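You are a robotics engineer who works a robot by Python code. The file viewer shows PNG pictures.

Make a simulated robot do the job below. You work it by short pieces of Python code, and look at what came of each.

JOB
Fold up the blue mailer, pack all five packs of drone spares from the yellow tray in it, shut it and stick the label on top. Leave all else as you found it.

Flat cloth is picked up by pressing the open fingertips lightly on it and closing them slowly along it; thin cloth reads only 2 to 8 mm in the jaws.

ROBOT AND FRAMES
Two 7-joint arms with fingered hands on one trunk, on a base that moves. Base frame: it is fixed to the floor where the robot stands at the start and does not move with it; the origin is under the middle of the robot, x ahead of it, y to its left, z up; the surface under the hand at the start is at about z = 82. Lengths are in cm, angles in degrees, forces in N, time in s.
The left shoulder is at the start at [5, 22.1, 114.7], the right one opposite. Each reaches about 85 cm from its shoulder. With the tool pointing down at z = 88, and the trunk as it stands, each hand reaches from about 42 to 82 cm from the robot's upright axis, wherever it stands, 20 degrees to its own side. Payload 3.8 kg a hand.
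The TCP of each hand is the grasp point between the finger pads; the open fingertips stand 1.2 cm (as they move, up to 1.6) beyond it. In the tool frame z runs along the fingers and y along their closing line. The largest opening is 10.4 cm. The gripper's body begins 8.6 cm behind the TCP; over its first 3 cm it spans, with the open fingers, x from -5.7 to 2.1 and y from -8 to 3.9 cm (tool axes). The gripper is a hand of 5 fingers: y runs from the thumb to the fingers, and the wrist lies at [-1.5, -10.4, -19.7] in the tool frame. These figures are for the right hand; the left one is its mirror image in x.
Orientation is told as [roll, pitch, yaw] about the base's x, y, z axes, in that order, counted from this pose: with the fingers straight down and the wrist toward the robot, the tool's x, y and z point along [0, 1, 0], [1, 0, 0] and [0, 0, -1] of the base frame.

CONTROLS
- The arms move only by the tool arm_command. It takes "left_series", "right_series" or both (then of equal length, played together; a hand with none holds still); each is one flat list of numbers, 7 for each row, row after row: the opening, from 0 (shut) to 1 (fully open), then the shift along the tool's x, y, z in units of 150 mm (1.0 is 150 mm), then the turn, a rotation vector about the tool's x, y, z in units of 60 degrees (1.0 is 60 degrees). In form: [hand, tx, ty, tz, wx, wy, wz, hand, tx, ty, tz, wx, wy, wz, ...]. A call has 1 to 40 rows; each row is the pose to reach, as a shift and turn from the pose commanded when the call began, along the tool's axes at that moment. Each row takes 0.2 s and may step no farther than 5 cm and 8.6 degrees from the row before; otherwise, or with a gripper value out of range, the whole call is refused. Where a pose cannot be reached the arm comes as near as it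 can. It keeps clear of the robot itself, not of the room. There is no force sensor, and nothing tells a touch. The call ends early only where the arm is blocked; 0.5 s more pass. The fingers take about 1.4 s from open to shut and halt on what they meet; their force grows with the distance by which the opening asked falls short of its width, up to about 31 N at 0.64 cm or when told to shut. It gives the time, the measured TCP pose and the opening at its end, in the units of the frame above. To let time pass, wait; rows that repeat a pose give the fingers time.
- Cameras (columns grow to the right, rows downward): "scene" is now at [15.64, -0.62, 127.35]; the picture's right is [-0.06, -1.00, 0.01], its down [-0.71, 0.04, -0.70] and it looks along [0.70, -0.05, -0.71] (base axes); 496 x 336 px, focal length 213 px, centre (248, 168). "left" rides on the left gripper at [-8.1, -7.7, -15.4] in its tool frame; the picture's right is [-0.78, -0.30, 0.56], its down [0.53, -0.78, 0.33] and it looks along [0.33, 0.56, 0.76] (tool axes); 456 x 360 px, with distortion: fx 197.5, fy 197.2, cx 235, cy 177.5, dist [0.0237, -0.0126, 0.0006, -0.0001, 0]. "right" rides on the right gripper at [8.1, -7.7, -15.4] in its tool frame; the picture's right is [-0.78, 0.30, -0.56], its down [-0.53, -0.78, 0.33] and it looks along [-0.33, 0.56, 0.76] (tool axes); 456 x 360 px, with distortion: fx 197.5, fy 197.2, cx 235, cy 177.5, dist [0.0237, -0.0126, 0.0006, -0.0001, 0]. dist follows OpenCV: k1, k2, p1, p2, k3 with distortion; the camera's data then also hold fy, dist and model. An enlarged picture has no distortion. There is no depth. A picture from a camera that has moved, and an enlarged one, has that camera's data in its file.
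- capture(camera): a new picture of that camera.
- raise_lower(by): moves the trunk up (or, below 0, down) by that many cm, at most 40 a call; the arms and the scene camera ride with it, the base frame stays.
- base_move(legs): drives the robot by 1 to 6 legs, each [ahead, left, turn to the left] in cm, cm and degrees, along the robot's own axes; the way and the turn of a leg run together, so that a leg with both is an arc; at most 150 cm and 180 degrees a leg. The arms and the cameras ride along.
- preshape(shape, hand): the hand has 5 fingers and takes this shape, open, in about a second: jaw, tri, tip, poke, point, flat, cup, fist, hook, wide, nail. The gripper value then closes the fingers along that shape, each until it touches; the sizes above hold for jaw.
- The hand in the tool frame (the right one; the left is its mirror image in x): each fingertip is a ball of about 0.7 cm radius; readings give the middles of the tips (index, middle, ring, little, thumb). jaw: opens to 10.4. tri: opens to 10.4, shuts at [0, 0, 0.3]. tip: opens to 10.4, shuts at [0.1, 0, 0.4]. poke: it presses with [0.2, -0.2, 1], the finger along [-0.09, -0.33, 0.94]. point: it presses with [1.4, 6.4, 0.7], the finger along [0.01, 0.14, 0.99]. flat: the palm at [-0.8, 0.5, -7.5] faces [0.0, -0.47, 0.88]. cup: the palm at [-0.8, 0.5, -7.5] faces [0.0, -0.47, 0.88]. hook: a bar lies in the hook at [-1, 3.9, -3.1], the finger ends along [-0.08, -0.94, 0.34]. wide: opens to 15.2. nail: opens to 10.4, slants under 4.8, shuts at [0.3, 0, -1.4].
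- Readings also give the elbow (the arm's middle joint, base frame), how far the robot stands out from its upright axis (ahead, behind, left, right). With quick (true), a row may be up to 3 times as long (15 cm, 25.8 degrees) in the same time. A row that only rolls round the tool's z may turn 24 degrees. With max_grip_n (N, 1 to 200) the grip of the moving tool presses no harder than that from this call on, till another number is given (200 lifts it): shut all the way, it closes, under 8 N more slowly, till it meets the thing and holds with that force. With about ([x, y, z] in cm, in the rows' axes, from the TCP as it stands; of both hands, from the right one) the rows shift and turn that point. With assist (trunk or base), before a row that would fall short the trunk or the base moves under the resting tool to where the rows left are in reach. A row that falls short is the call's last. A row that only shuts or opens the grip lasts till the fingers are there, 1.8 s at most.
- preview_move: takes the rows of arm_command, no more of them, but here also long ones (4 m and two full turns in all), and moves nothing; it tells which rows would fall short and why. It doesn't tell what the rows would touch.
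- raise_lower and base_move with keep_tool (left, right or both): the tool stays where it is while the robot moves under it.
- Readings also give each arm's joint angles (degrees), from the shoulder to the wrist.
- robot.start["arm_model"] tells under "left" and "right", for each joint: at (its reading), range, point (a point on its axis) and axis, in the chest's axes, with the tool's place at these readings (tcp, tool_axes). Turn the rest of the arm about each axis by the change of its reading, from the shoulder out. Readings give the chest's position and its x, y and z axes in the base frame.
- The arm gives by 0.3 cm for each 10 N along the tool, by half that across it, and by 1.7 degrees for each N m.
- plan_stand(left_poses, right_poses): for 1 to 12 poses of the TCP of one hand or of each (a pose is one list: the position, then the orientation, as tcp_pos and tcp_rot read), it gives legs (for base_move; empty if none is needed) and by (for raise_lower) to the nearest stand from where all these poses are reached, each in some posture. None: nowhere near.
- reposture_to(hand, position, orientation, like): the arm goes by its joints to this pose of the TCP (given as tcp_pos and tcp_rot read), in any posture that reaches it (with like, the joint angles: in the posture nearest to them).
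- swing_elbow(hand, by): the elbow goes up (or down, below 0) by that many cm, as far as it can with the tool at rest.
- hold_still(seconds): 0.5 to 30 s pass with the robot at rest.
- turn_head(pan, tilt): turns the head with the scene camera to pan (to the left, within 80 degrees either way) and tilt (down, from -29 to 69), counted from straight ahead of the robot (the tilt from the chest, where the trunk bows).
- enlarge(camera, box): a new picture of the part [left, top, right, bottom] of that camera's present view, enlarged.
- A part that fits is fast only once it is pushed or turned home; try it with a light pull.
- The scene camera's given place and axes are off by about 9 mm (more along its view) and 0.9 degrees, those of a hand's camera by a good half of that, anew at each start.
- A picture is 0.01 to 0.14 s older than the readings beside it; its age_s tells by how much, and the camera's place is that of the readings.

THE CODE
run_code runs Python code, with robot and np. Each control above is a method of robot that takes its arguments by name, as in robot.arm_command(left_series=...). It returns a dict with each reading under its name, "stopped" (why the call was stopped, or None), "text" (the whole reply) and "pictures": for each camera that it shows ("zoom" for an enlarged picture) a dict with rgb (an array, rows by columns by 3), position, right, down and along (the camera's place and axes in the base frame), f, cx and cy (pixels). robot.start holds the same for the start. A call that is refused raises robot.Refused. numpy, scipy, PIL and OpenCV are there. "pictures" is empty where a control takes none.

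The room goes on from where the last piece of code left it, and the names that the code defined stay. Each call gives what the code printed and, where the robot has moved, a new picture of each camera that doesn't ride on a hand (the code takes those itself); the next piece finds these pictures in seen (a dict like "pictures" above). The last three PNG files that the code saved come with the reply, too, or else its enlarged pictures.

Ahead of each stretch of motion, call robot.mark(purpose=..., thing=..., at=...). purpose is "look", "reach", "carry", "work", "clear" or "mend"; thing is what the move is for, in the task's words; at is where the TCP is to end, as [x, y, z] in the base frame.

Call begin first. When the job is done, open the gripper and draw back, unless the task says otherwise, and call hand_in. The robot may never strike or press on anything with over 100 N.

Request:
begin()

```text
The code runs in /workdir/runs/start0.
t: 0.0
left_tcp_pos: [49.94, 1.01, 103.34]
left_tcp_rot: [-0.1, 0.1, 0.0]
left_grip_width: 10.34
left_shape: jaw
left_fingertips: [[-0.63, 5.9, 0.32], [1.17, 5.93, 0.41], [2.83, 5.98, 0.02], [4.28, 5.69, -1.9], [-0.04, -5.96, 0.16]]
left_joint angles: [69.0, 13.3, -46.1, 110.0, 28.9, -115.2, 54.6]
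left_elbow: [31.1, 26.59, 102.59]
right_tcp_pos: [42.26, -37.12, 94.53]
right_tcp_rot: [0.0, 0.0, 0.0]
right_grip_width: 10.36
right_shape: jaw
right_fingertips: [[0.54, 5.8, 0.3], [-1.06, 5.91, 0.28], [-2.76, 5.92, 0.03], [-4.3, 5.68, -1.96], [-0.02, -5.91, 0.16]]
right_joint angles: [20.4, 125.0, -29.0, 130.6, 80.2, -27.1, 45.1]
right_elbow: [4.2, -46.91, 130.17]
trunk travel left (down, up): [-22.5, 23.1]
robot x, y, heading: [0.26, 0.02, 0.1]
stands out: [57.6, 31.6, 33.3, 54.4]
chest position: [1.15, -0.04, 115.17]
chest axes: [[0.99, 0.0, -0.141], [0.0, 1.0, 0.0001], [0.141, -0.0001, 0.99]]
head pan, tilt: [-3.6, 37.3]
at 0 s; pictures: scene
```

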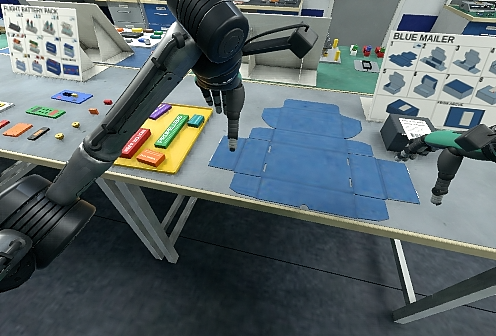

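```python
import numpy as np
from PIL import Image
print(robot.start.keys())
print({k:v for k,v in robot.start['pictures']['scene'].items() if k!='rgb'})
r=robot.enlarge(camera='scene', box=[370,20,496,135])
Image.fromarray(r['pictures']['zoom']['rgb']).save('a.png')
r=robot.enlarge(camera='scene', box=[195,85,435,235])
Image.fromarray(r['pictures']['zoom']['rgb']).save('b.png')
r=robot.enlarge(camera='scene', box=[100,90,230,185])
Image.fromarray(r['pictures']['zoom']['rgb']).save('c.png')
print(r['text'])
print(robot.start['arm_model'])
```

```text
dict_keys(['stopped', 'text', 't', 'left_tcp_pos', 'left_tcp_rot', 'left_grip_width', 'left_shape', 'left_fingertips', 'left_joint angles', 'left_elbow', 'right_tcp_pos', 'right_tcp_rot', 'right_grip_width', 'right_shape', 'right_fingertips', 'right_joint angles', 'right_elbow', 'trunk travel left (down, up)', 'robot x, y, heading', 'stands out', 'chest position', 'chest axes', 'head pan, tilt', 'pictures', 'arm_model'])
{'position': array([ 15.64,  -0.62, 127.35]), 'right': array([-0.0623, -0.998 ,  0.0088]), 'down': array([-0.711 ,  0.0382, -0.7021]), 'along': array([ 0.7004, -0.05  , -0.712 ]), 'f': 212.7, 'cx': 248.0, 'cy': 168.0, 'age_s': 0.032}
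3.54 times; it has an f, cx and cy of its own
{'left': {'at': [68.96, 13.28, -46.12, 109.97, 28.88, -115.17, 54.6], 'range': [[-66.0, 170.0], [-23.0, 147.0], [-147.0, 147.0], [2.0, 144.0], [-164.0, 164.0], [-115.0, 115.0], [-172.0, 172.0]], 'point': [[3.97, 15.22, 0.02], [3.97, 22.12, 0.02], [11.93, 24.13, -3.04], [31.69, 26.75, -8.44], [35.35, 18.94, -1.77], [36.88, 2.49, 13.21], [40.78, 2.49, 9.33]], 'axis': [[0.0, -1.0, 0.0001], [0.3588, 0.0001, 0.9334], [-0.9085, -0.2296, 0.3493], [-0.1101, -0.6747, -0.7298], [-0.0688, 0.7377, -0.6716], [-0.5752, -0.5794, -0.5774], [-0.7085, 0.0, 0.7057]], 'slides': [False, False, False, False, False, False, False], 'tcp': [50.0, 0.98, -4.84], 'tool_axes': [[0.0, 1.0, -0.0001], [0.99, 0.0001, 0.1411], [0.1411, -0.0001, -0.99]]}, 'right': {'at': [20.42, 125.0, -29.04, 130.63, 80.24, -27.06, 45.07], 'range': [[-66.0, 170.0], [-23.0, 147.0], [-147.0, 147.0], [2.0, 144.0], [-164.0, 164.0], [-115.0, 115.0], [-172.0, 172.0]], 'point': [[3.97, -15.2, 0.02], [3.97, -22.1, 0.03], [2.22, -29.28, 4.73], [0.96, -46.84, 15.52], [11.35, -45.84, 12.39], [30.48, -38.65, 3.44], [34.37, -38.65, -0.44]], 'axis': [[0.0, -1.0, 0.0001], [-0.9371, 0.0, -0.3492], [-0.2003, -0.8191, 0.5375], [0.2048, 0.5015, 0.8405], [0.8575, 0.3221, -0.4011], [0.4998, -0.7063, 0.5014], [0.7082, 0.0, -0.706]], 'slides': [False, False, False, False, False, False, False], 'tcp': [43.59, -37.16, -14.61], 'tool_axes': [[0.0001, 1.0, 0.0], [0.99, -0.0001, 0.1407], [0.1407, 0.0, -0.99]]}}
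at 0 s; pictures: a.png, b.png, c.png
```

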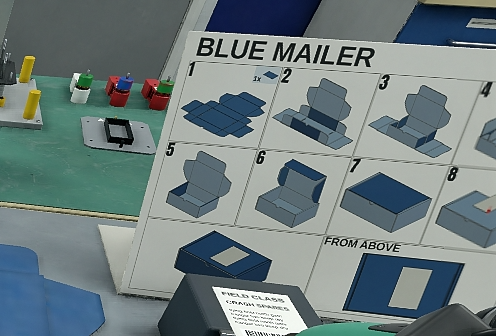

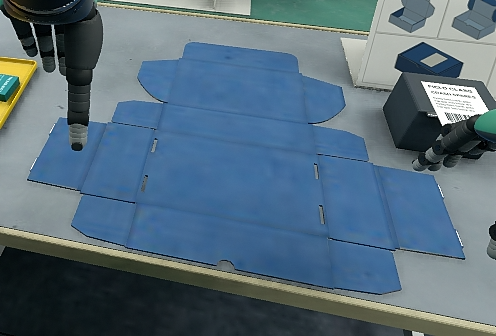

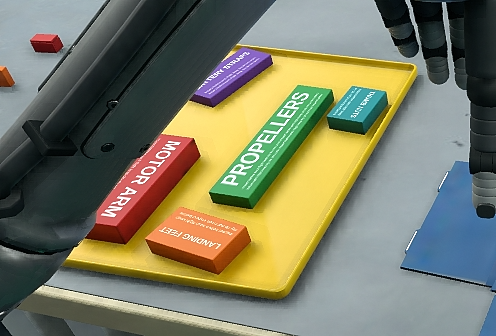

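```python
r=robot.capture(camera='left'); Image.fromarray(r['pictures']['left']['rgb']).resize((912,720),Image.LANCZOS).save('a.png')
print({k:v for k,v in r['pictures']['left'].items() if k!='rgb'})
r=robot.capture(camera='right'); Image.fromarray(r['pictures']['right']['rgb']).resize((912,720),Image.LANCZOS).save('b.png')
print({k:v for k,v in r['pictures']['right'].items() if k!='rgb'})
r=robot.enlarge(camera='scene', box=[410,38,496,96])
Image.fromarray(r['pictures']['zoom']['rgb']).resize((992,672),Image.LANCZOS).save('c.png')
```

```text
{'position': array([ 42.21,  -7.13, 118.72]), 'right': array([-0.2966, -0.7767, -0.5557]), 'down': array([-0.7767,  0.5348, -0.3329]), 'along': array([ 0.5557,  0.3329, -0.7618]), 'f': 197.5, 'cx': 235.0, 'cy': 177.5, 'fy': 197.2, 'dist': array([ 0.0237, -0.0126,  0.0006, -0.0001,  0.    ]), 'model': 'radial', 'age_s': 0.033}
{'position': array([ 34.61, -28.98, 110.04]), 'right': array([ 0.2954, -0.7763,  0.557 ]), 'down': array([-0.7773, -0.5343, -0.3323]), 'along': array([ 0.5555, -0.3348, -0.7611]), 'f': 197.5, 'cx': 235.0, 'cy': 177.5, 'fy': 197.2, 'dist': array([ 0.0237, -0.0126,  0.0006, -0.0001,  0.    ]), 'model': 'radial', 'age_s': 0.021}
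at 0 s; pictures: a.png, b.png, c.png
```

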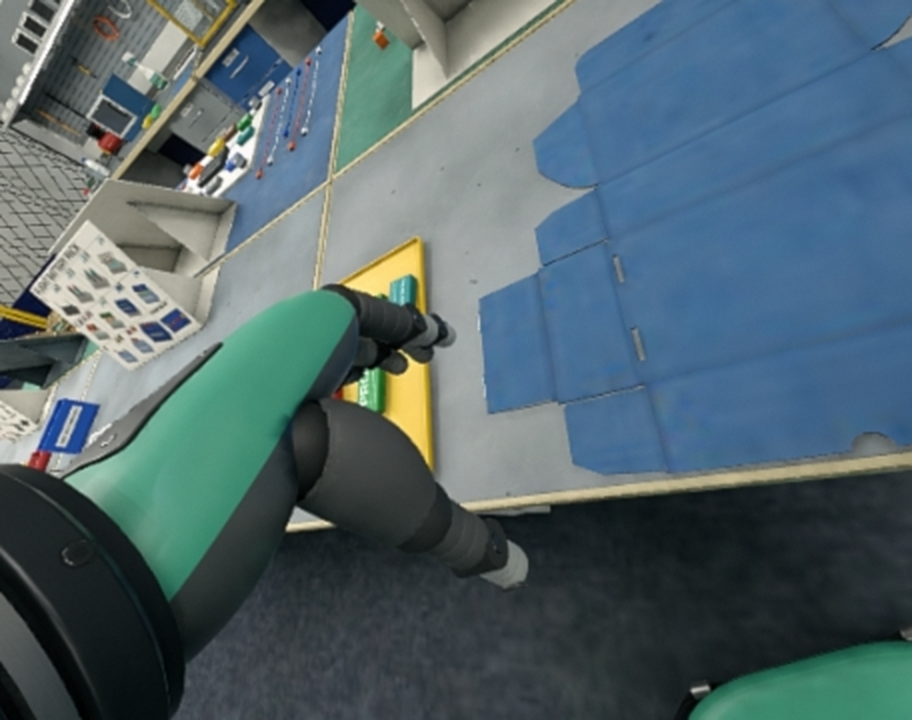

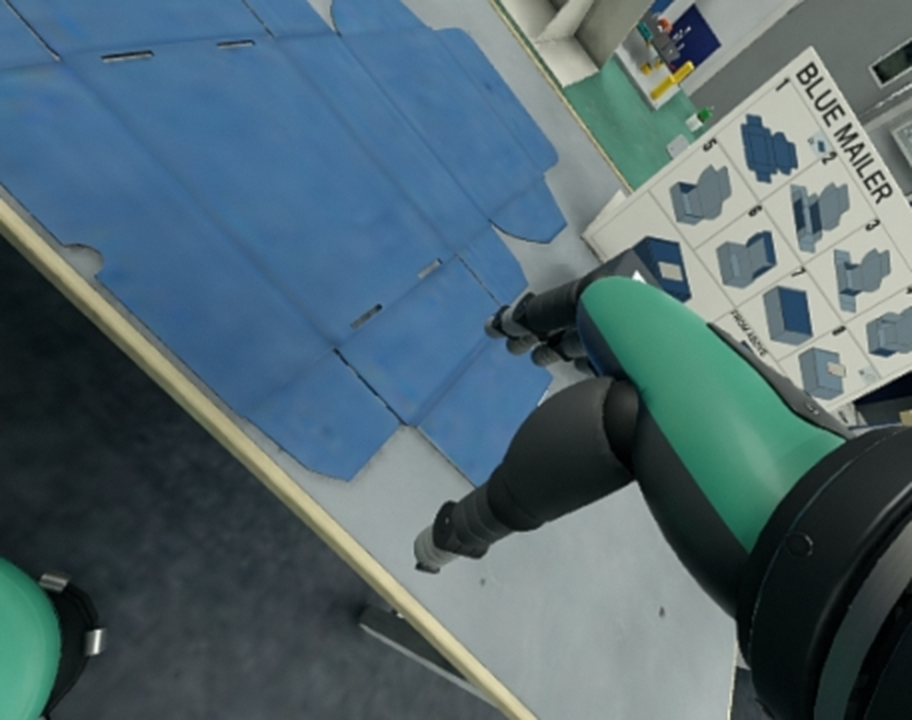

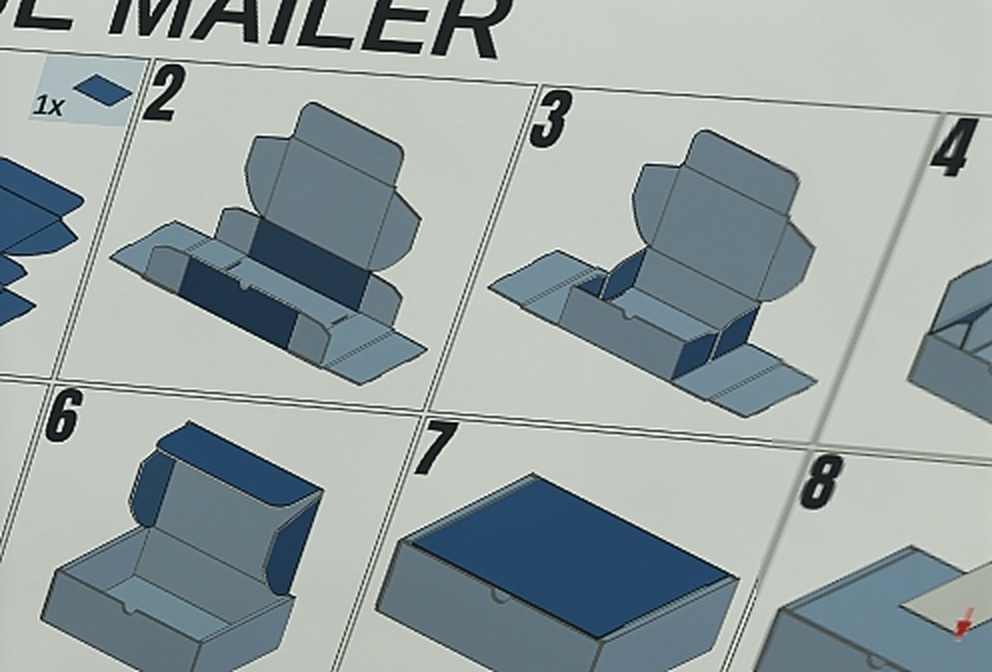

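```python
def save(im,name,s=2,rot=0):
    I=Image.fromarray(im)
    I=I.resize((int(I.width*s),int(I.height*s)),Image.LANCZOS)
    if rot: I=I.rotate(rot,Image.BICUBIC,expand=True)
    I.save(name)
def zoom(cam,box,name=None,s=2,rot=0):
    r=robot.enlarge(camera=cam, box=[int(b) for b in box]); p=r['pictures']['zoom']
    if name: save(p['rgb'],name,s,rot)
    return p
z=zoom('right',[310,20,456,210],'a.png',2,55)
z=zoom('right',[380,130,456,205],'b.png',2,55)
z=zoom('scene',[375,95,450,160],'c.png',2)
```

```text
at 0 s; pictures: a.png, b.png, c.png
```

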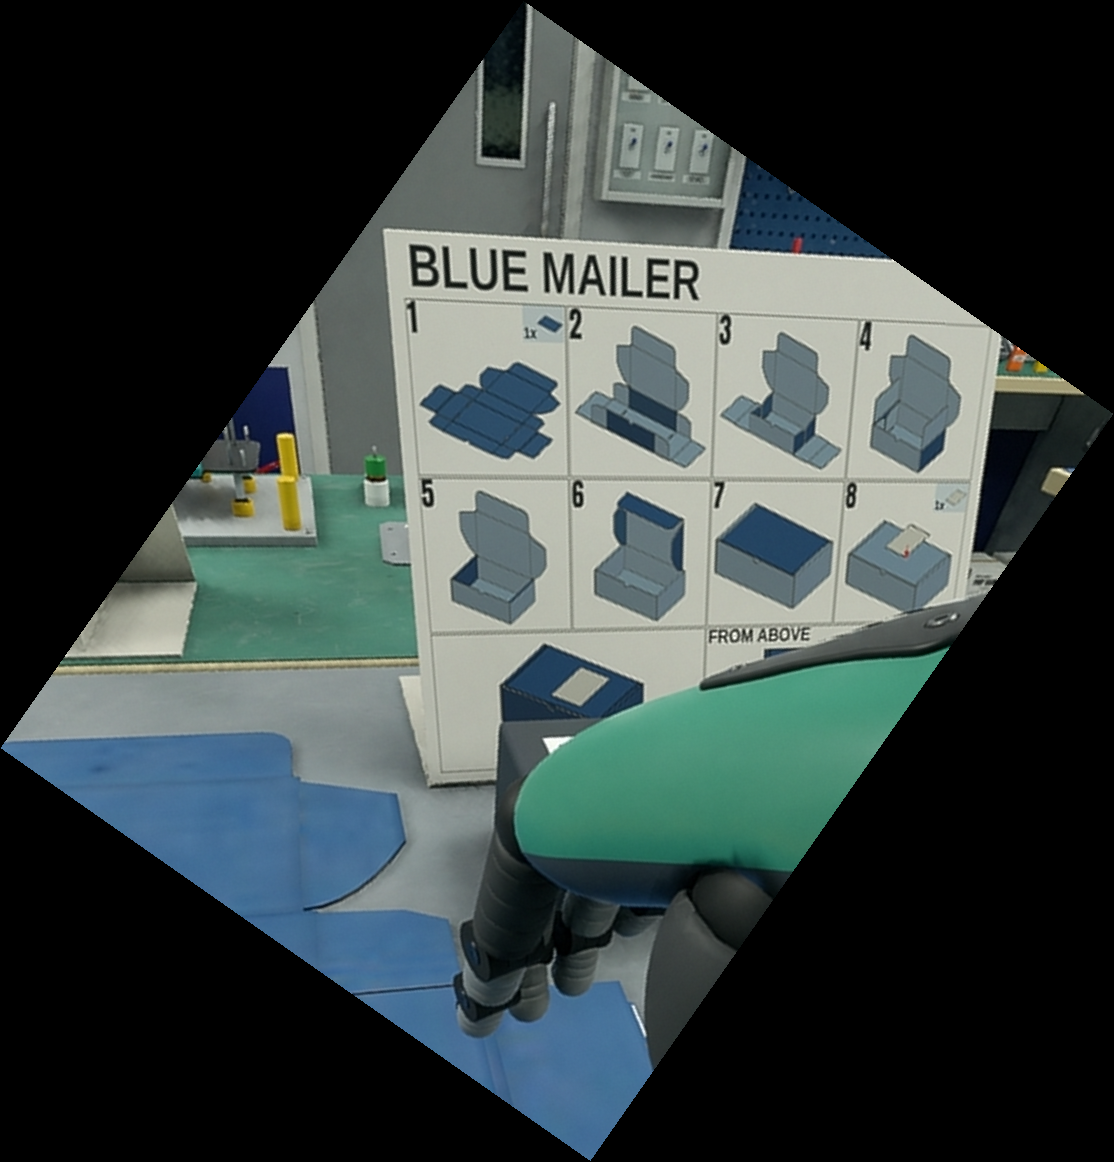

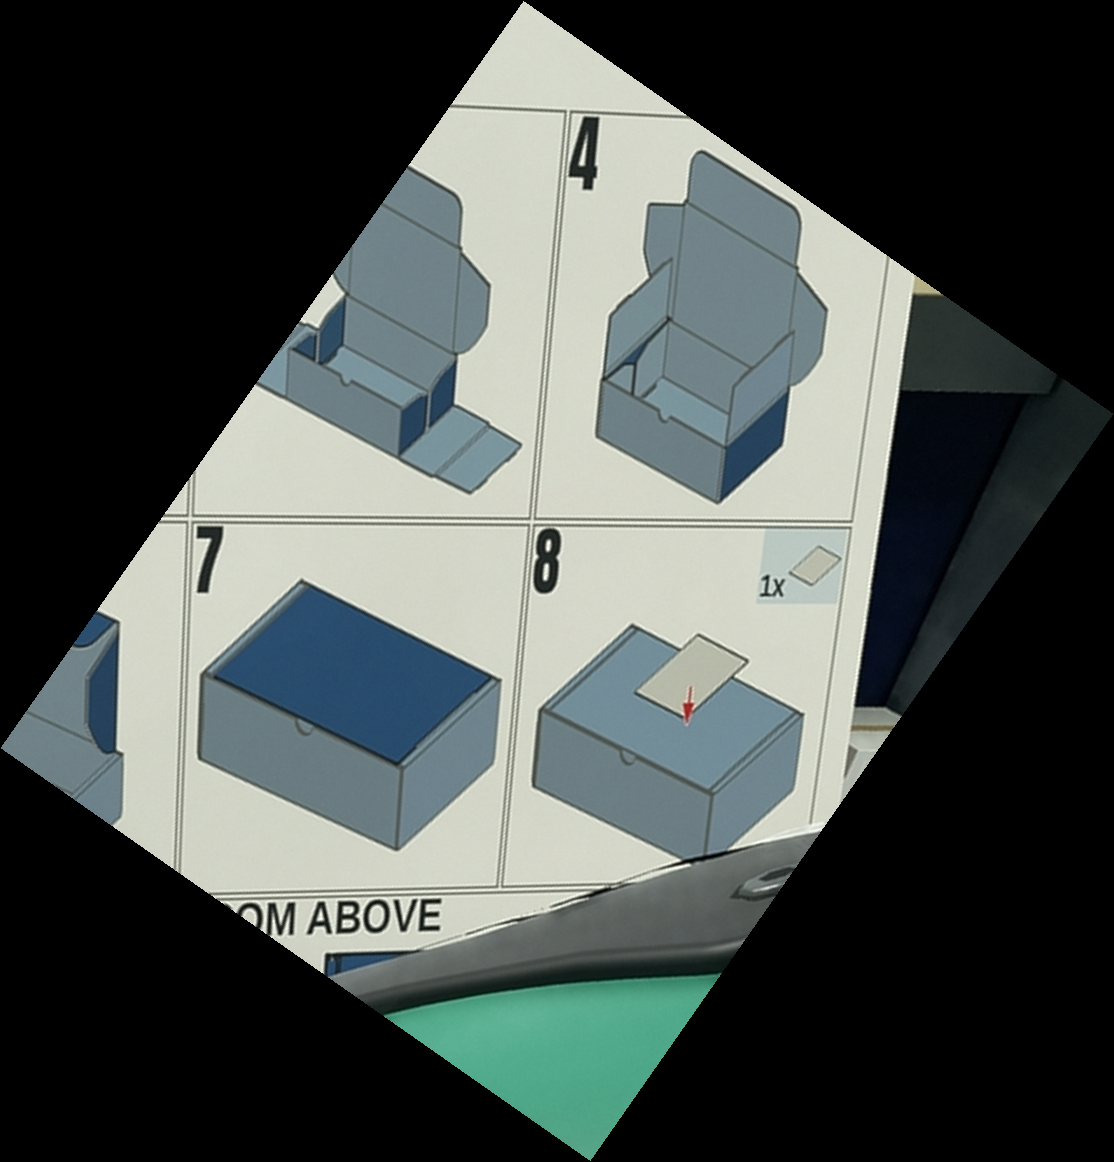

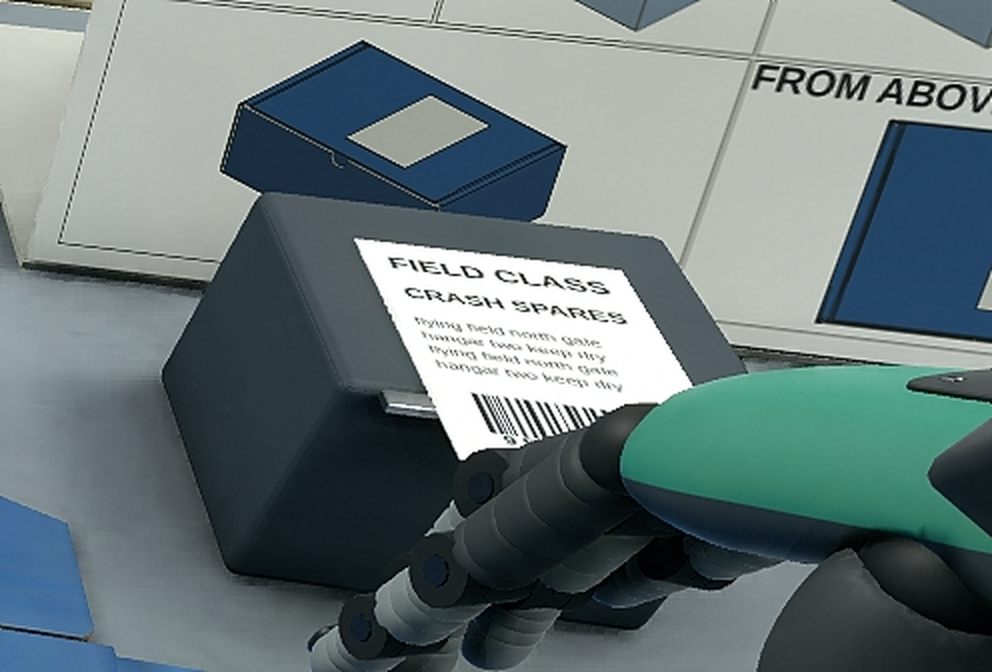

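```python
import cv2
from scipy.spatial.transform import Rotation as Rot
from PIL import ImageDraw
def proj(p,P):
    P=np.asarray(P,float); d=P-p['position']
    x=d@p['right']; y=d@p['down']; z=d@p['along']
    z=np.where(z<1e-3,1e-3,z)
    x=x/z;y=y/z
    if p.get('dist') is not None:
        k1,k2,p1,p2,k3=p['dist']; r2=x*x+y*y
        r2c=np.minimum(r2,3)
        f=1+k1*r2c+k2*r2c*r2c+k3*r2c**3
        x,y=x*f+2*p1*x*y+p2*(r2+2*x*x), y*f+p1*(r2+2*y*y)+2*p2*x*y
    return np.stack([p['cx']+p['f']*x,p['cy']+p.get('fy',p['f'])*y],-1)
def ray(p,u,v):
    x=(u-p['cx'])/p['f']; y=(v-p['cy'])/p.get('fy',p['f'])
    if p.get('dist') is not None:
        x,y=cv2.undistortPoints(np.array([[[x,y]]],float),np.eye(3),np.array(p['dist']))[0,0]
    d=p['along']+x*p['right']+y*p['down']; return d/np.linalg.norm(d)
def hit(p,u,v,z=82):
    d=ray(p,u,v); return p['position']+d*(z-p['position'][2])/d[2]
def tri(obs):
    A=np.zeros((3,3));b=np.zeros(3)
    for p,u,v in obs:
        d=ray(p,u,v);M=np.eye(3)-np.outer(d,d);A+=M;b+=M@p['position']
    X=np.linalg.solve(A,b)
    return X,[float(np.linalg.norm(np.cross(X-p['position'],ray(p,u,v)))) for p,u,v in obs]
def tiles(cam,box,n=(3,2)):
    out=[]
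    l,t,r_,b=box
    w=(r_-l)/n[0];h=(b-t)/n[1]
    for i in range(n[0]):
        for j in range(n[1]):
            out.append(zoom(cam,[l+i*w,t+j*h,l+(i+1)*w,t+(j+1)*h]))
    return out
def ortho(ps,xr,yr,z=82,s=12,grid=5,name=None):
    xs=xr[1]-(np.arange(int((xr[1]-xr[0])*s))+.5)/s; ys=yr[1]-(np.arange(int((yr[1]-yr[0])*s))+.5)/s
    X,Y=np.meshgrid(xs,ys,indexing='ij'); P=np.stack([X,Y,np.full_like(X,z)],-1)
    out=np.zeros(X.shape+(3,),np.uint8)
    for p in ps:
        uv=proj(p,P).astype(np.float32); H,W=p['rgb'].shape[:2]
        m=(uv[...,0]>=0)&(uv[...,0]<W)&(uv[...,1]>=0)&(uv[...,1]<H)
        im=cv2.remap(np.ascontiguousarray(p['rgb']),uv[...,0]-.5,uv[...,1]-.5,cv2.INTER_CUBIC,borderMode=cv2.BORDER_REPLICATE)
        out[m]=im[m]
    I=Image.fromarray(out)
    if grid:
        D=ImageDraw.Draw(I)
        for x in np.arange(np.ceil(xr[0]/grid)*grid,xr[1],grid):
            D.text((2,(xr[1]-x)*s-5),'%g'%x,fill=(255,0,0))
            for y in np.arange(np.ceil(yr[0]/grid)*grid,yr[1],grid):
                u=(yr[1]-y)*s;v=(xr[1]-x)*s
                D.line([u-3,v,u+3,v],fill=(255,0,0));D.line([u,v-3,u,v+3],fill=(255,0,0))
        for y in np.arange(np.ceil(yr[0]/grid)*grid,yr[1],grid):
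            D.text(((yr[1]-y)*s-5,2),'%g'%y,fill=(255,0,0))
    if name:I.save(name)
    return out
S0=[robot.start['pictures']['scene']]+tiles('scene',[100,70,496,250],(4,3))
L0=[robot.capture(camera='left')['pictures']['left']]+tiles('left',[160,0,456,260],(3,3))
R0=[robot.capture(camera='right')['pictures']['right']]+tiles('right',[0,0,330,280],(3,3))
ortho(S0,(30,105),(-55,50),82,11,name='a.png');ortho(L0,(30,105),(-55,50),82,11,name='b.png');ortho(R0,(30,105),(-55,50),82,11,name='c.png');
```

```text
at 0 s; pictures: a.png, b.png, c.png
```

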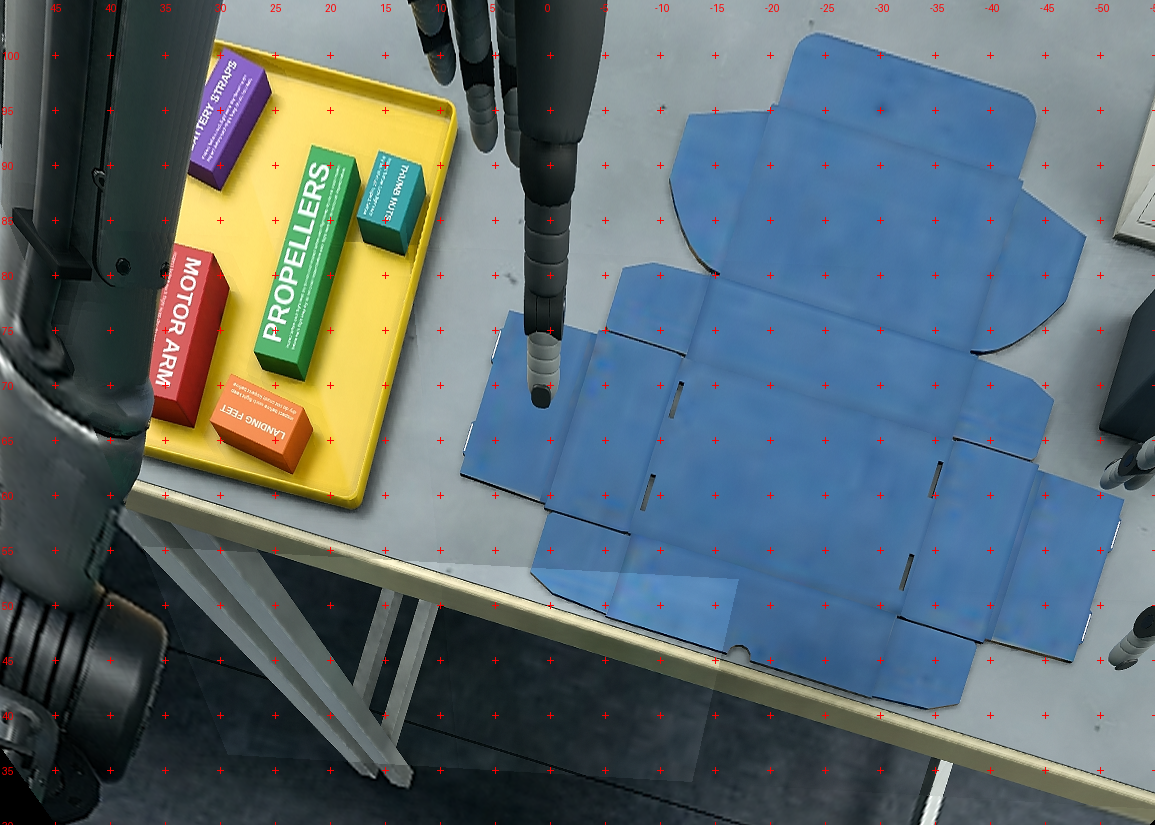

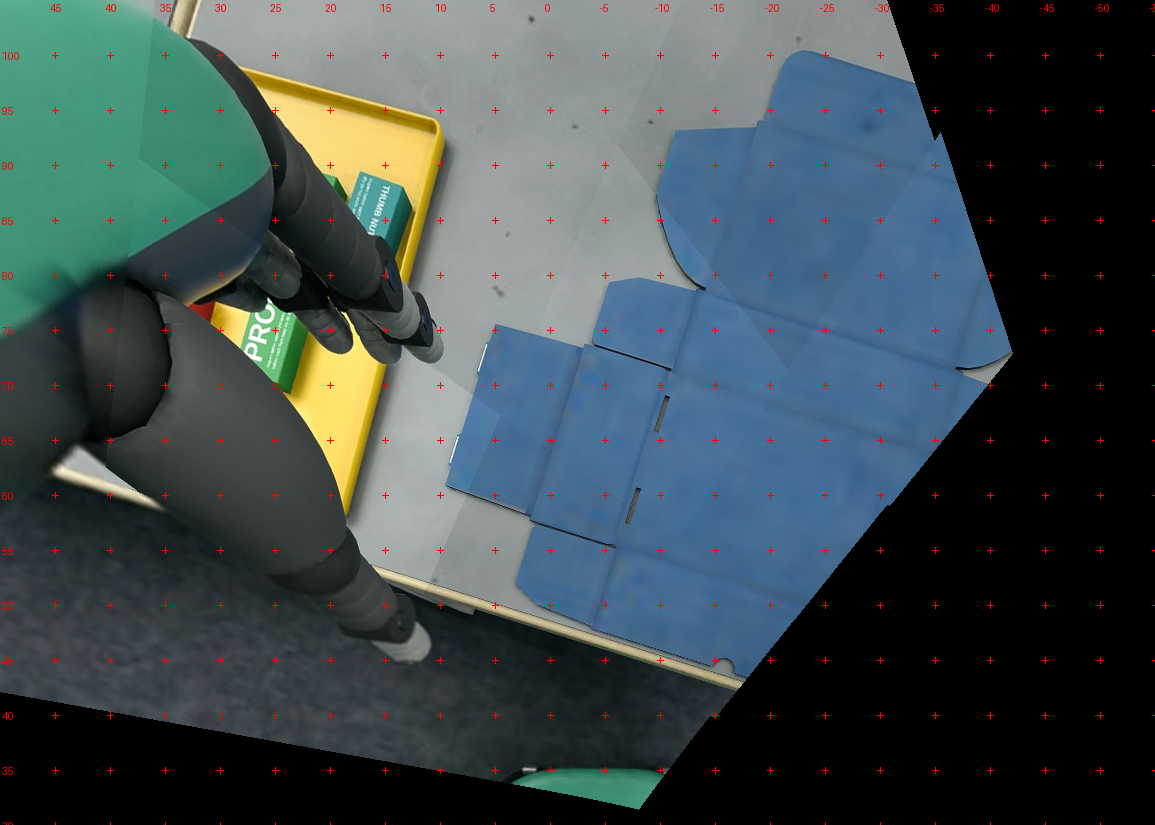

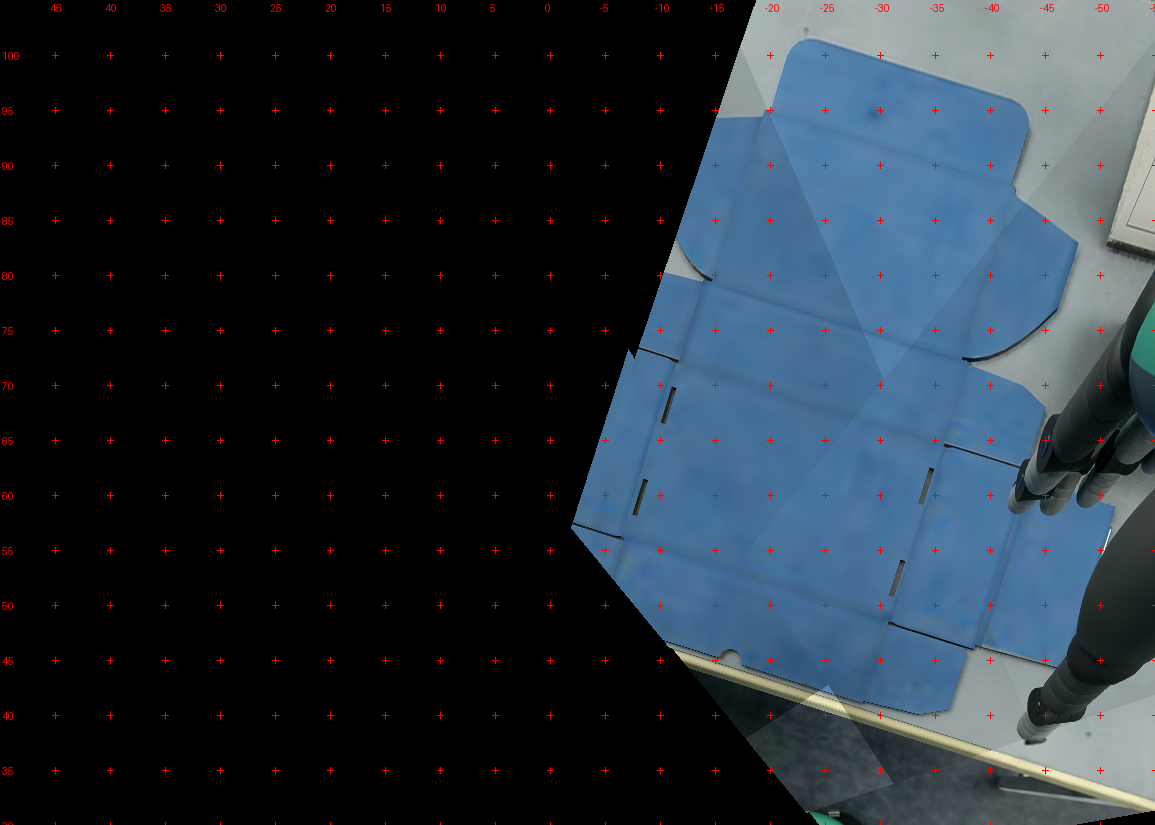

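```python
def frame(o,yaw):
    c,s=np.cos(np.radians(yaw)),np.sin(np.radians(yaw))
    return dict(o=np.array(o,float),R=np.array([[c,-s,0],[s,c,0],[0,0,1]]),yaw=yaw)
def toW(F,p): return F['o']+np.asarray(p,float)@F['R'].T
def toF(F,p): return (np.asarray(p,float)-F['o'])@F['R']
def inF(F,p):
    q=dict(p); q['position']=toF(F,p['position'])
    for k in('right','down','along'): q[k]=p[k]@F['R']
    return q
F0=frame([60.3,-21.0,0],-17)
ortho([inF(F0,p) for p in S0],(-22,45),(-36,36),82.2,16,name='a.png');
ortho([inF(F0,p) for p in L0],(-22,45),(-36,36),82.2,16,name='b.png');
ortho([inF(F0,p) for p in R0],(-22,45),(-36,36),82.2,16,name='c.png');
```

```text
at 0 s; pictures: a.png, b.png, c.png
```

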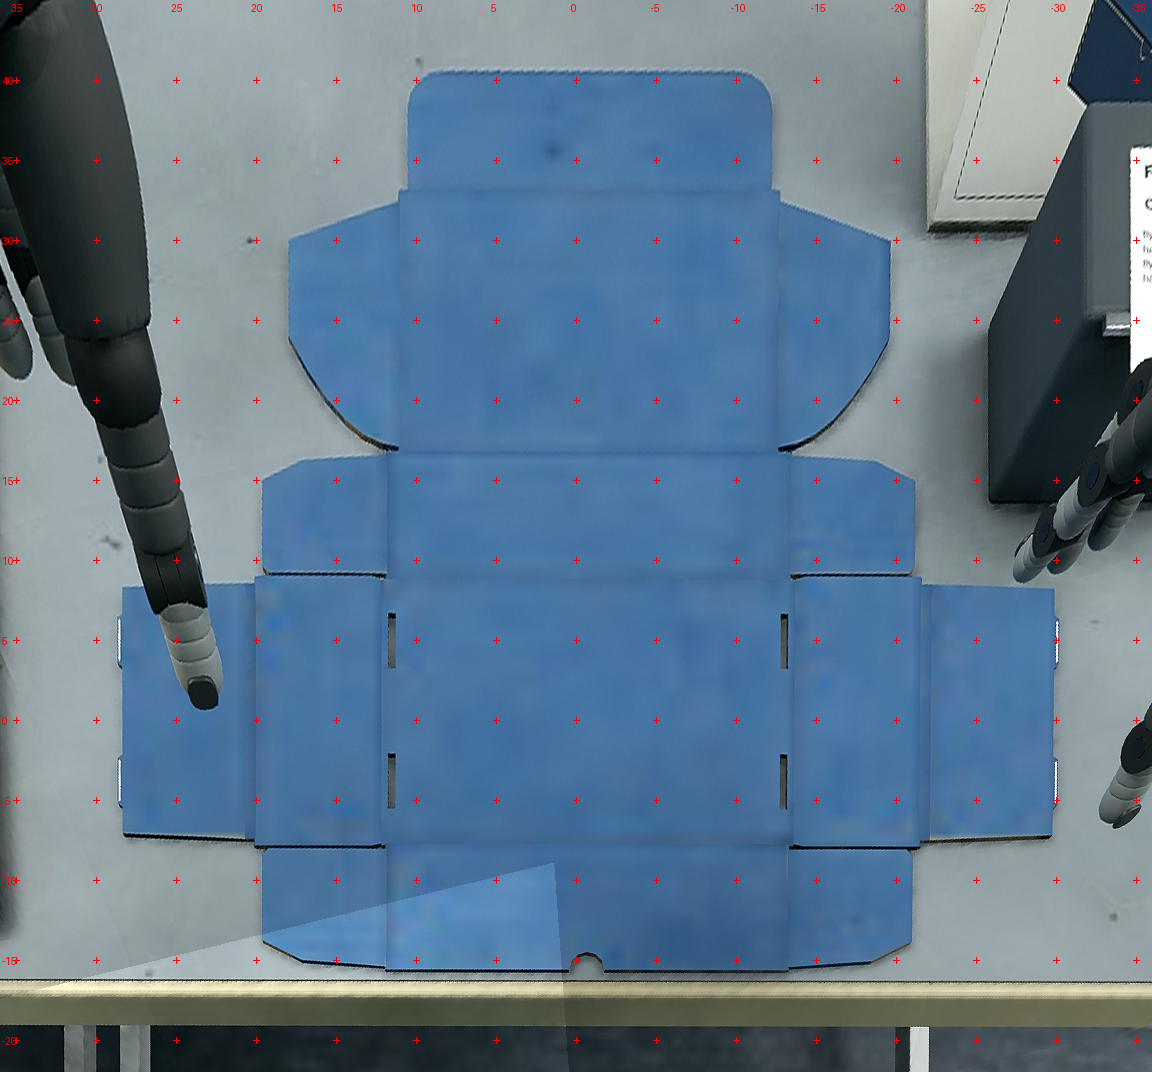

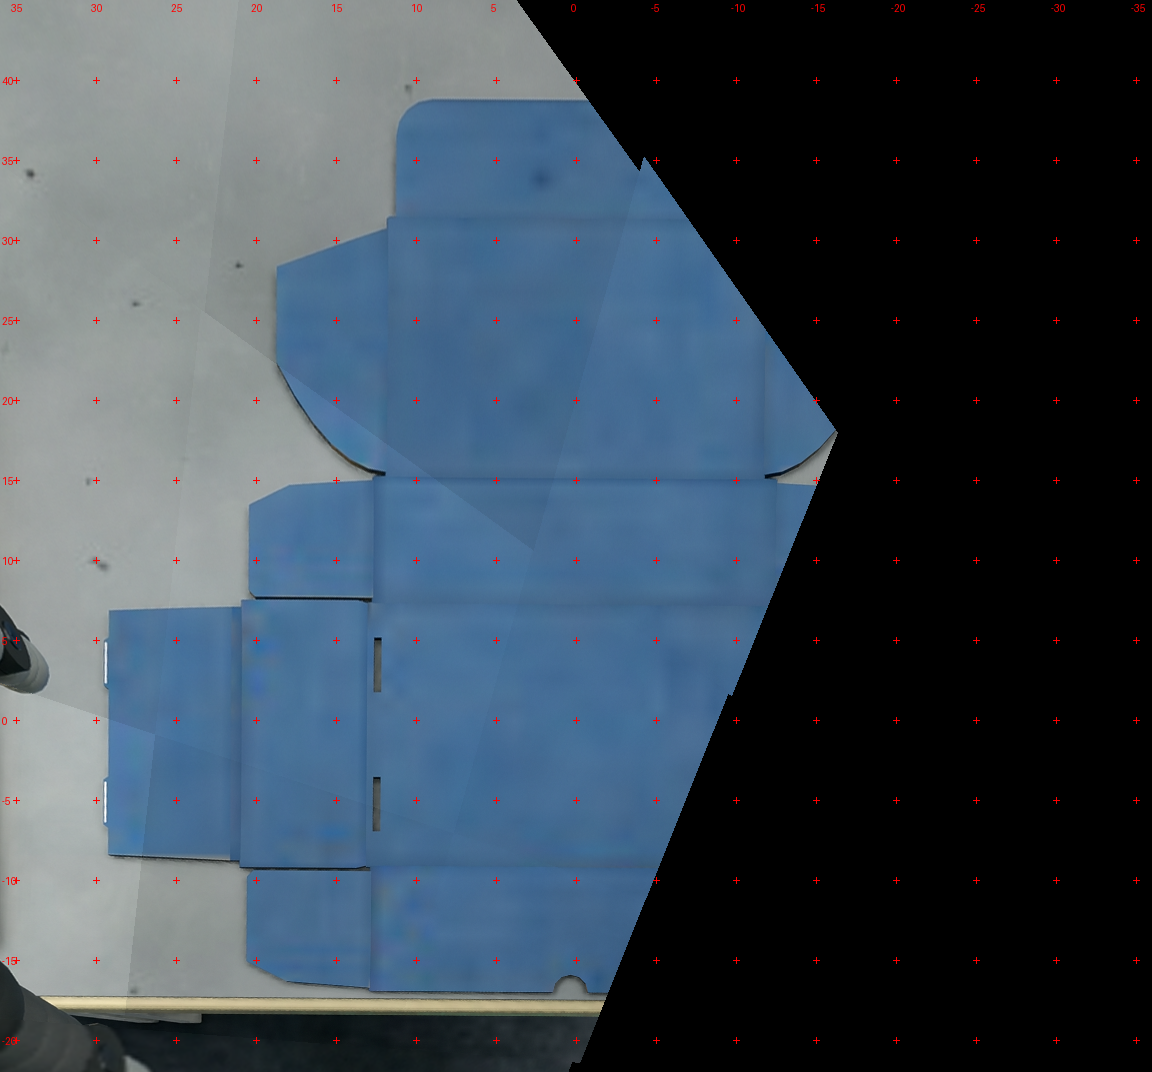

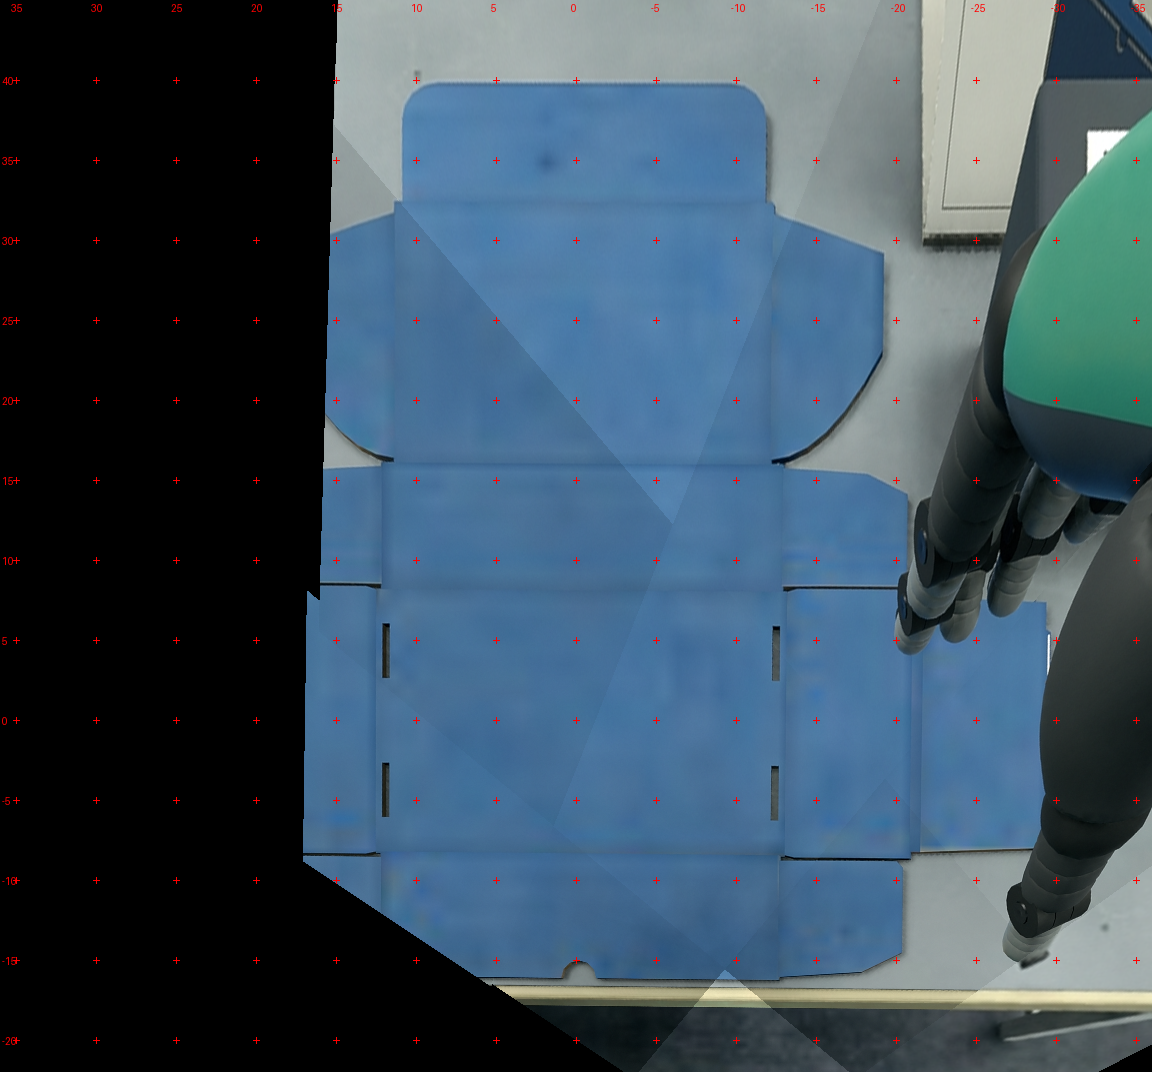

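```python
z=zoom('left',[228,140,300,210],'a.png',2)
z=zoom('right',[140,190,250,250],'b.png',2)
z=zoom('scene',[360,150,430,225],'c.png',2)
```

```text
at 0 s; pictures: a.png, b.png, c.png
```

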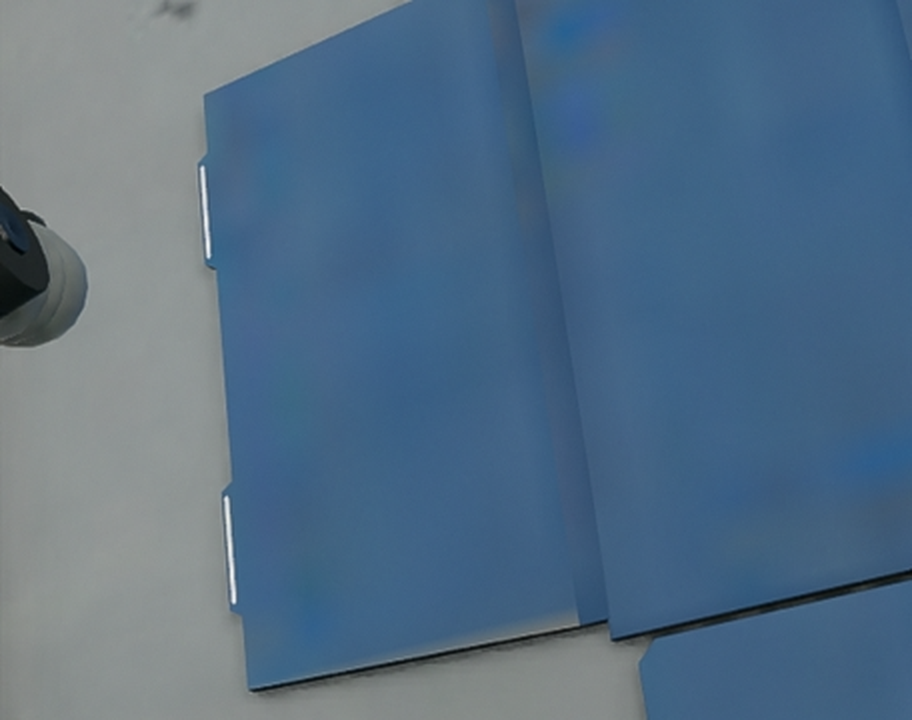

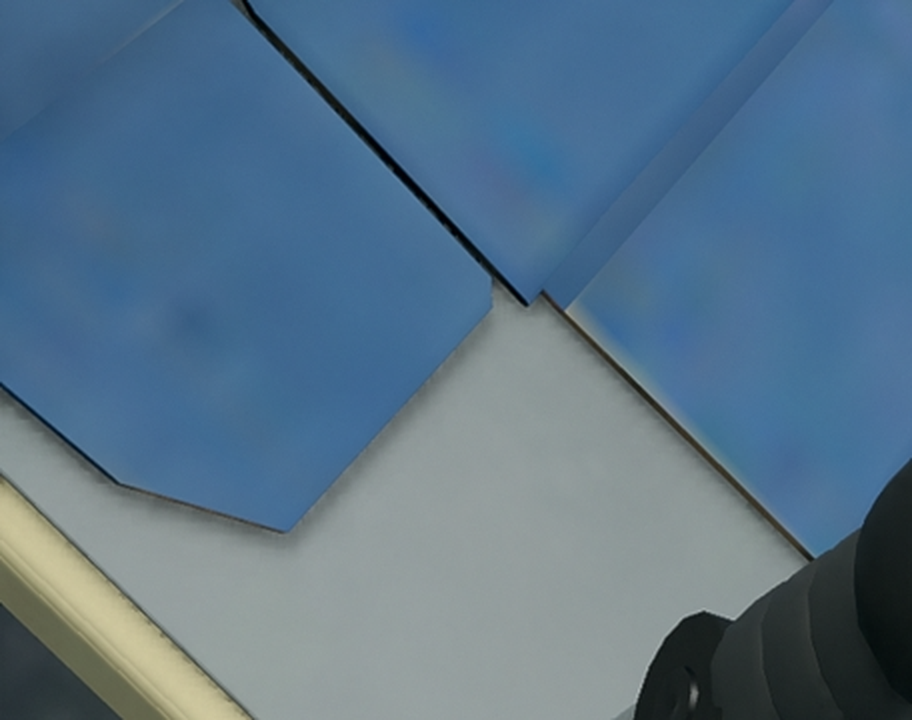

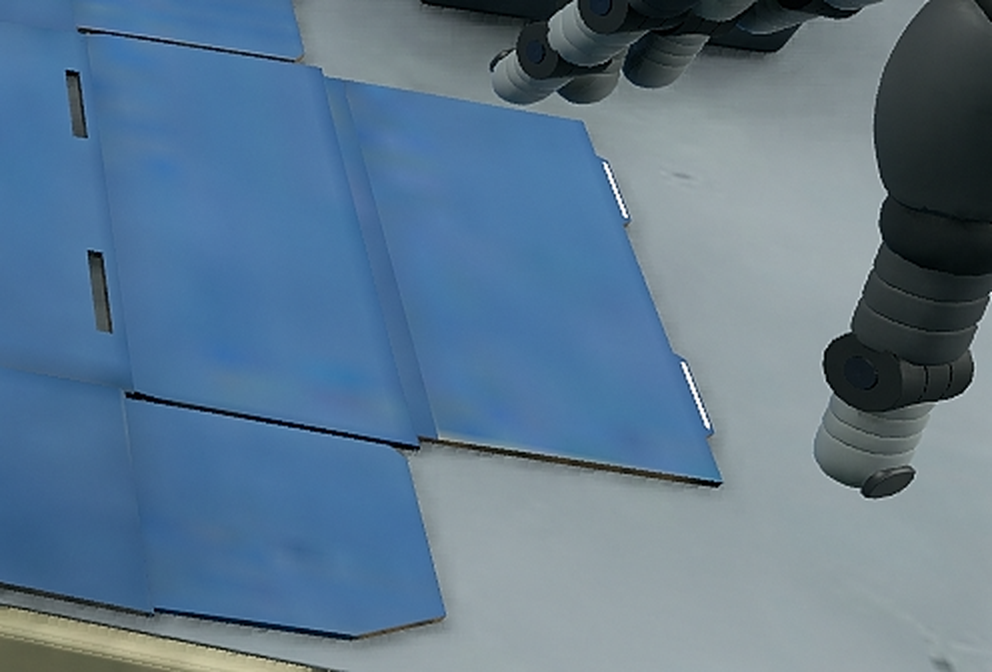

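```python
from scipy.optimize import least_squares
OS=[ortho([inF(F0,p) for p in PP],(-22,45),(-36,36),82.2,16,grid=0) for PP in (S0,L0,R0)]
# approximate pixel of each feature in the scene / left / right top views
feat={
'slotLB_b':[(392,668),(378,691),(386,677)],
'slotLF_b':[(392,808),(377,830),(386,816)],
'slotRB_b':[(784,668),None,(776,680)],
'slotRF_b':[(783,808),None,(775,820)],
'notch':[(586,954),(570,976),(579,962)],
'dot1':[(419,61),(408,88),(417,74)],
'dot2':[(250,240),(238,265),None],
'dot3':[(1113,916),None,(1105,927)],
'dot4':[(150,973),(134,991),None],
'dot5':[(114,544),(103,566),None],
'spot':[(553,151),(542,179),(546,162)],
'lidL':[(399,190),(387,217),(394,202)],
'lidR':[(780,190),None,(774,204)],
'dustL1':[(289,240),(277,267),None],
'dustR1':[(890,241),None,(884,254)],
'earBL':[(263,480),(249,505),None],
'earBR':[(915,481),None,(907,494)],
'earFL':[(263,941),(247,962),None],
'earFR':[(912,942),None,(902,953)],
'sideLB':[(255,576),(241,600),None],
'rollLB':[(123,588),(109,610),None],
'rollLF':[(123,834),(109,855),None],
'rollRB':[(1054,589),None,(1046,602)],
'sideRF':[(919,846),None,(910,857)],
'tuckL':[(415,80),(403,108),(409,92)],
'tuckR':[(765,80),None,(759,93)],
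}
def blue(im):
    im=im.astype(np.float32); return cv2.GaussianBlur((im[...,2]-im[...,0])/(im.sum(-1)+30),(0,0),1.0)
def gray(im): return cv2.GaussianBlur(im.astype(np.float32).mean(-1),(0,0),1.0)
def refine(A,B,a,b,w=14,s=5):
    T=A[a[1]-w:a[1]+w+1,a[0]-w:a[0]+w+1]; I=B[b[1]-w-s:b[1]+w+s+1,b[0]-w-s:b[0]+w+s+1]
    R=cv2.matchTemplate(I,T,cv2.TM_CCOEFF_NORMED); j,i=np.unravel_index(R.argmax(),R.shape)
    def sub(m,z,p): 
        d=m-2*z+p; return 0.5*(m-p)/d if d<0 else 0
    di=sub(*R[j,i-1:i+2]) if 0<i<2*s else 0; dj=sub(*R[j-1:j+2,i]) if 0<j<2*s else 0
    return (b[0]+i+di-s,b[1]+j+dj-s),R.max()
obs=[]
for n,v in feat.items():
    f=gray if n.startswith('dot') or n=='spot' else blue
    for c in range(3):
        if v[c] is None: continue
        q=v[0] if c==0 else refine(f(OS[0]),f(OS[c]),v[0],v[c])[0]
        P=toW(F0,[45-(q[1]+.5)/16,36-(q[0]+.5)/16,82.2])
        p=(S0,L0,R0)[c][0]; d=P-p['position']; obs.append((n,c,d/np.linalg.norm(d)))
names=list(feat); cams0=[S0[0],L0[0],R0[0]]
def res(x):
    C=x[:18].reshape(3,6); X=x[18:].reshape(-1,3); r=[]
    for n,c,d in obs:
        dd=Rot.from_rotvec(C[c,3:]).apply(d); e=X[names.index(n)]-cams0[c]['position']-C[c,:3]
        r+=list(np.cross(e,dd)/0.03)
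    for c,k in enumerate((1,.55,.55)):
        r+=list(C[c,:3]/(0.55*k))+list(C[c,3:]/np.radians(0.55*k))
    zs=[X[names.index(n),2] for n in names if n.startswith('dot')]
    r+=[(z-np.mean(zs))/0.03 for z in zs]
    zs=[X[names.index(n),2] for n in names if n.startswith('slot')]
    r+=[(z-np.mean(zs))/0.03 for z in zs]
    return np.array(r)
x0=np.r_[np.zeros(18),np.array([toW(F0,[45-feat[n][0][1]/16,36-feat[n][0][0]/16,82.2]) for n in names]).ravel()]
s=least_squares(res,x0,loss='soft_l1')
print(s.cost, s.x[:18].reshape(3,6)[:,:3].round(2), np.degrees(s.x[:18].reshape(3,6)[:,3:]).round(2))
for n,X in zip(names,s.x[18:].reshape(-1,3)): print(n,toF(F0,X).round(2))
```

```text
12.186256853962128 [[-0.08  0.54 -0.07]
 [ 0.35 -0.75 -0.05]
 [-0.28  0.2   0.07]] [[ 0.23  0.42 -0.24]
 [ 0.17  0.38  0.06]
 [ 0.32  0.37  0.18]]
slotLB_b [ 1.63 11.73 82.59]
slotLF_b [-6.89 11.78 82.59]
slotRB_b [  1.49 -12.3   82.59]
slotRF_b [ -7.02 -12.21  82.59]
notch [-15.86  -0.11  82.63]
dot1 [38.79  9.91 82.31]
dot2 [28.04 20.35 82.3 ]
dot3 [-13.48 -32.71  82.3 ]
dot4 [-16.63  26.81  82.29]
dot5 [ 9.62 28.86 82.3 ]
spot [32.83  1.75 82.56]
lidL [30.63 11.16 82.52]
lidR [ 30.67 -12.14  82.41]
dustL1 [27.4  17.86 82.68]
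dustR1 [ 27.3  -18.78  82.56]
earBL [12.99 19.55 82.66]
earBR [ 12.8  -20.31  82.56]
earFL [-15.05  19.71  82.73]
earFR [-15.29 -20.08  82.68]
sideLB [ 7.22 20.09 82.64]
rollLB [ 6.5  28.15 82.67]
rollLF [-8.39 28.29 82.62]
rollRB [  6.23 -28.82  82.55]
sideRF [ -9.36 -20.55  82.59]
tuckL [37.07 10.14 82.6 ]
tuckR [ 37.06 -11.18  82.54]
at 0 s; pictures: none, as the robot has not moved
```

```python
zt=zoom('right',[195,248,245,295],'a.png',2)
zi=zoom('right',[232,140,292,190],'b.png',2)
zs=zoom('scene',[395,120,496,210],'c.png',2)
AM=robot.start['arm_model']
RB=np.array([[0,1,0],[1,0,0],[0,0,-1.]]).T
def Rrpy(rpy): return Rot.from_euler('xyz',rpy,degrees=True).as_matrix()@RB
def rpyR(R): return Rot.from_matrix(R@RB.T).as_euler('xyz',degrees=True)
def fk(h,q,allp=False):
    m=AM[h]; R=np.eye(3); t=np.zeros(3); pts=[];axs=[]
    for i in range(7):
        a=np.array(m['axis'][i]);a/=np.linalg.norm(a);p=np.array(m['point'][i])
        pts.append(R@p+t);axs.append(R@a)
        Ri=Rot.from_rotvec(a*np.radians(q[i]-m['at'][i])).as_matrix()
        t=t+R@(p-Ri@p); R=R@Ri
    P=R@np.array(m['tcp'])+t; T=R@np.array(m['tool_axes']).T
    return (P,T,np.array(pts),np.array(axs)) if allp else (P,T)
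st=robot.start
C=np.array(st['chest axes']).T; c0=np.array(st['chest position'])
for h in('left','right'):
    P,T,pts,axs=fk(h,st[h+'_joint angles'],True); print(h,C@P+c0,rpyR(C@T)); print(((pts-P)@T).round(1),(axs@T).round(2)[-1])
```

```text
left [ 49.96537379   0.95926637 103.36926169] [ 0.00264914 -0.0383754   0.01021231]
[[ 14.2 -44.9 -11.3]
 [ 21.1 -44.9 -11.3]
 [ 23.1 -37.4  -7.1]
 [ 25.8 -18.6   1. ]
 [ 18.  -14.1  -5.1]
 [  1.5 -10.4 -19.7]
 [  1.5  -7.1 -15.3]] [-0.  -0.6 -0.8]
right [ 42.26317438 -37.22388926  94.57036931] [-0.04549936  0.00453736 -0.02810184]
[[ 21.9 -37.2 -20.1]
 [ 15.  -37.2 -20.1]
 [  7.9 -38.3 -25. ]
 [ -9.7 -38.  -35.8]
 [ -8.7 -28.1 -31.3]
 [ -1.5 -10.4 -19.7]
 [ -1.5  -7.1 -15.3]] [0.  0.6 0.8]
at 0 s; pictures: a.png, b.png, c.png
```

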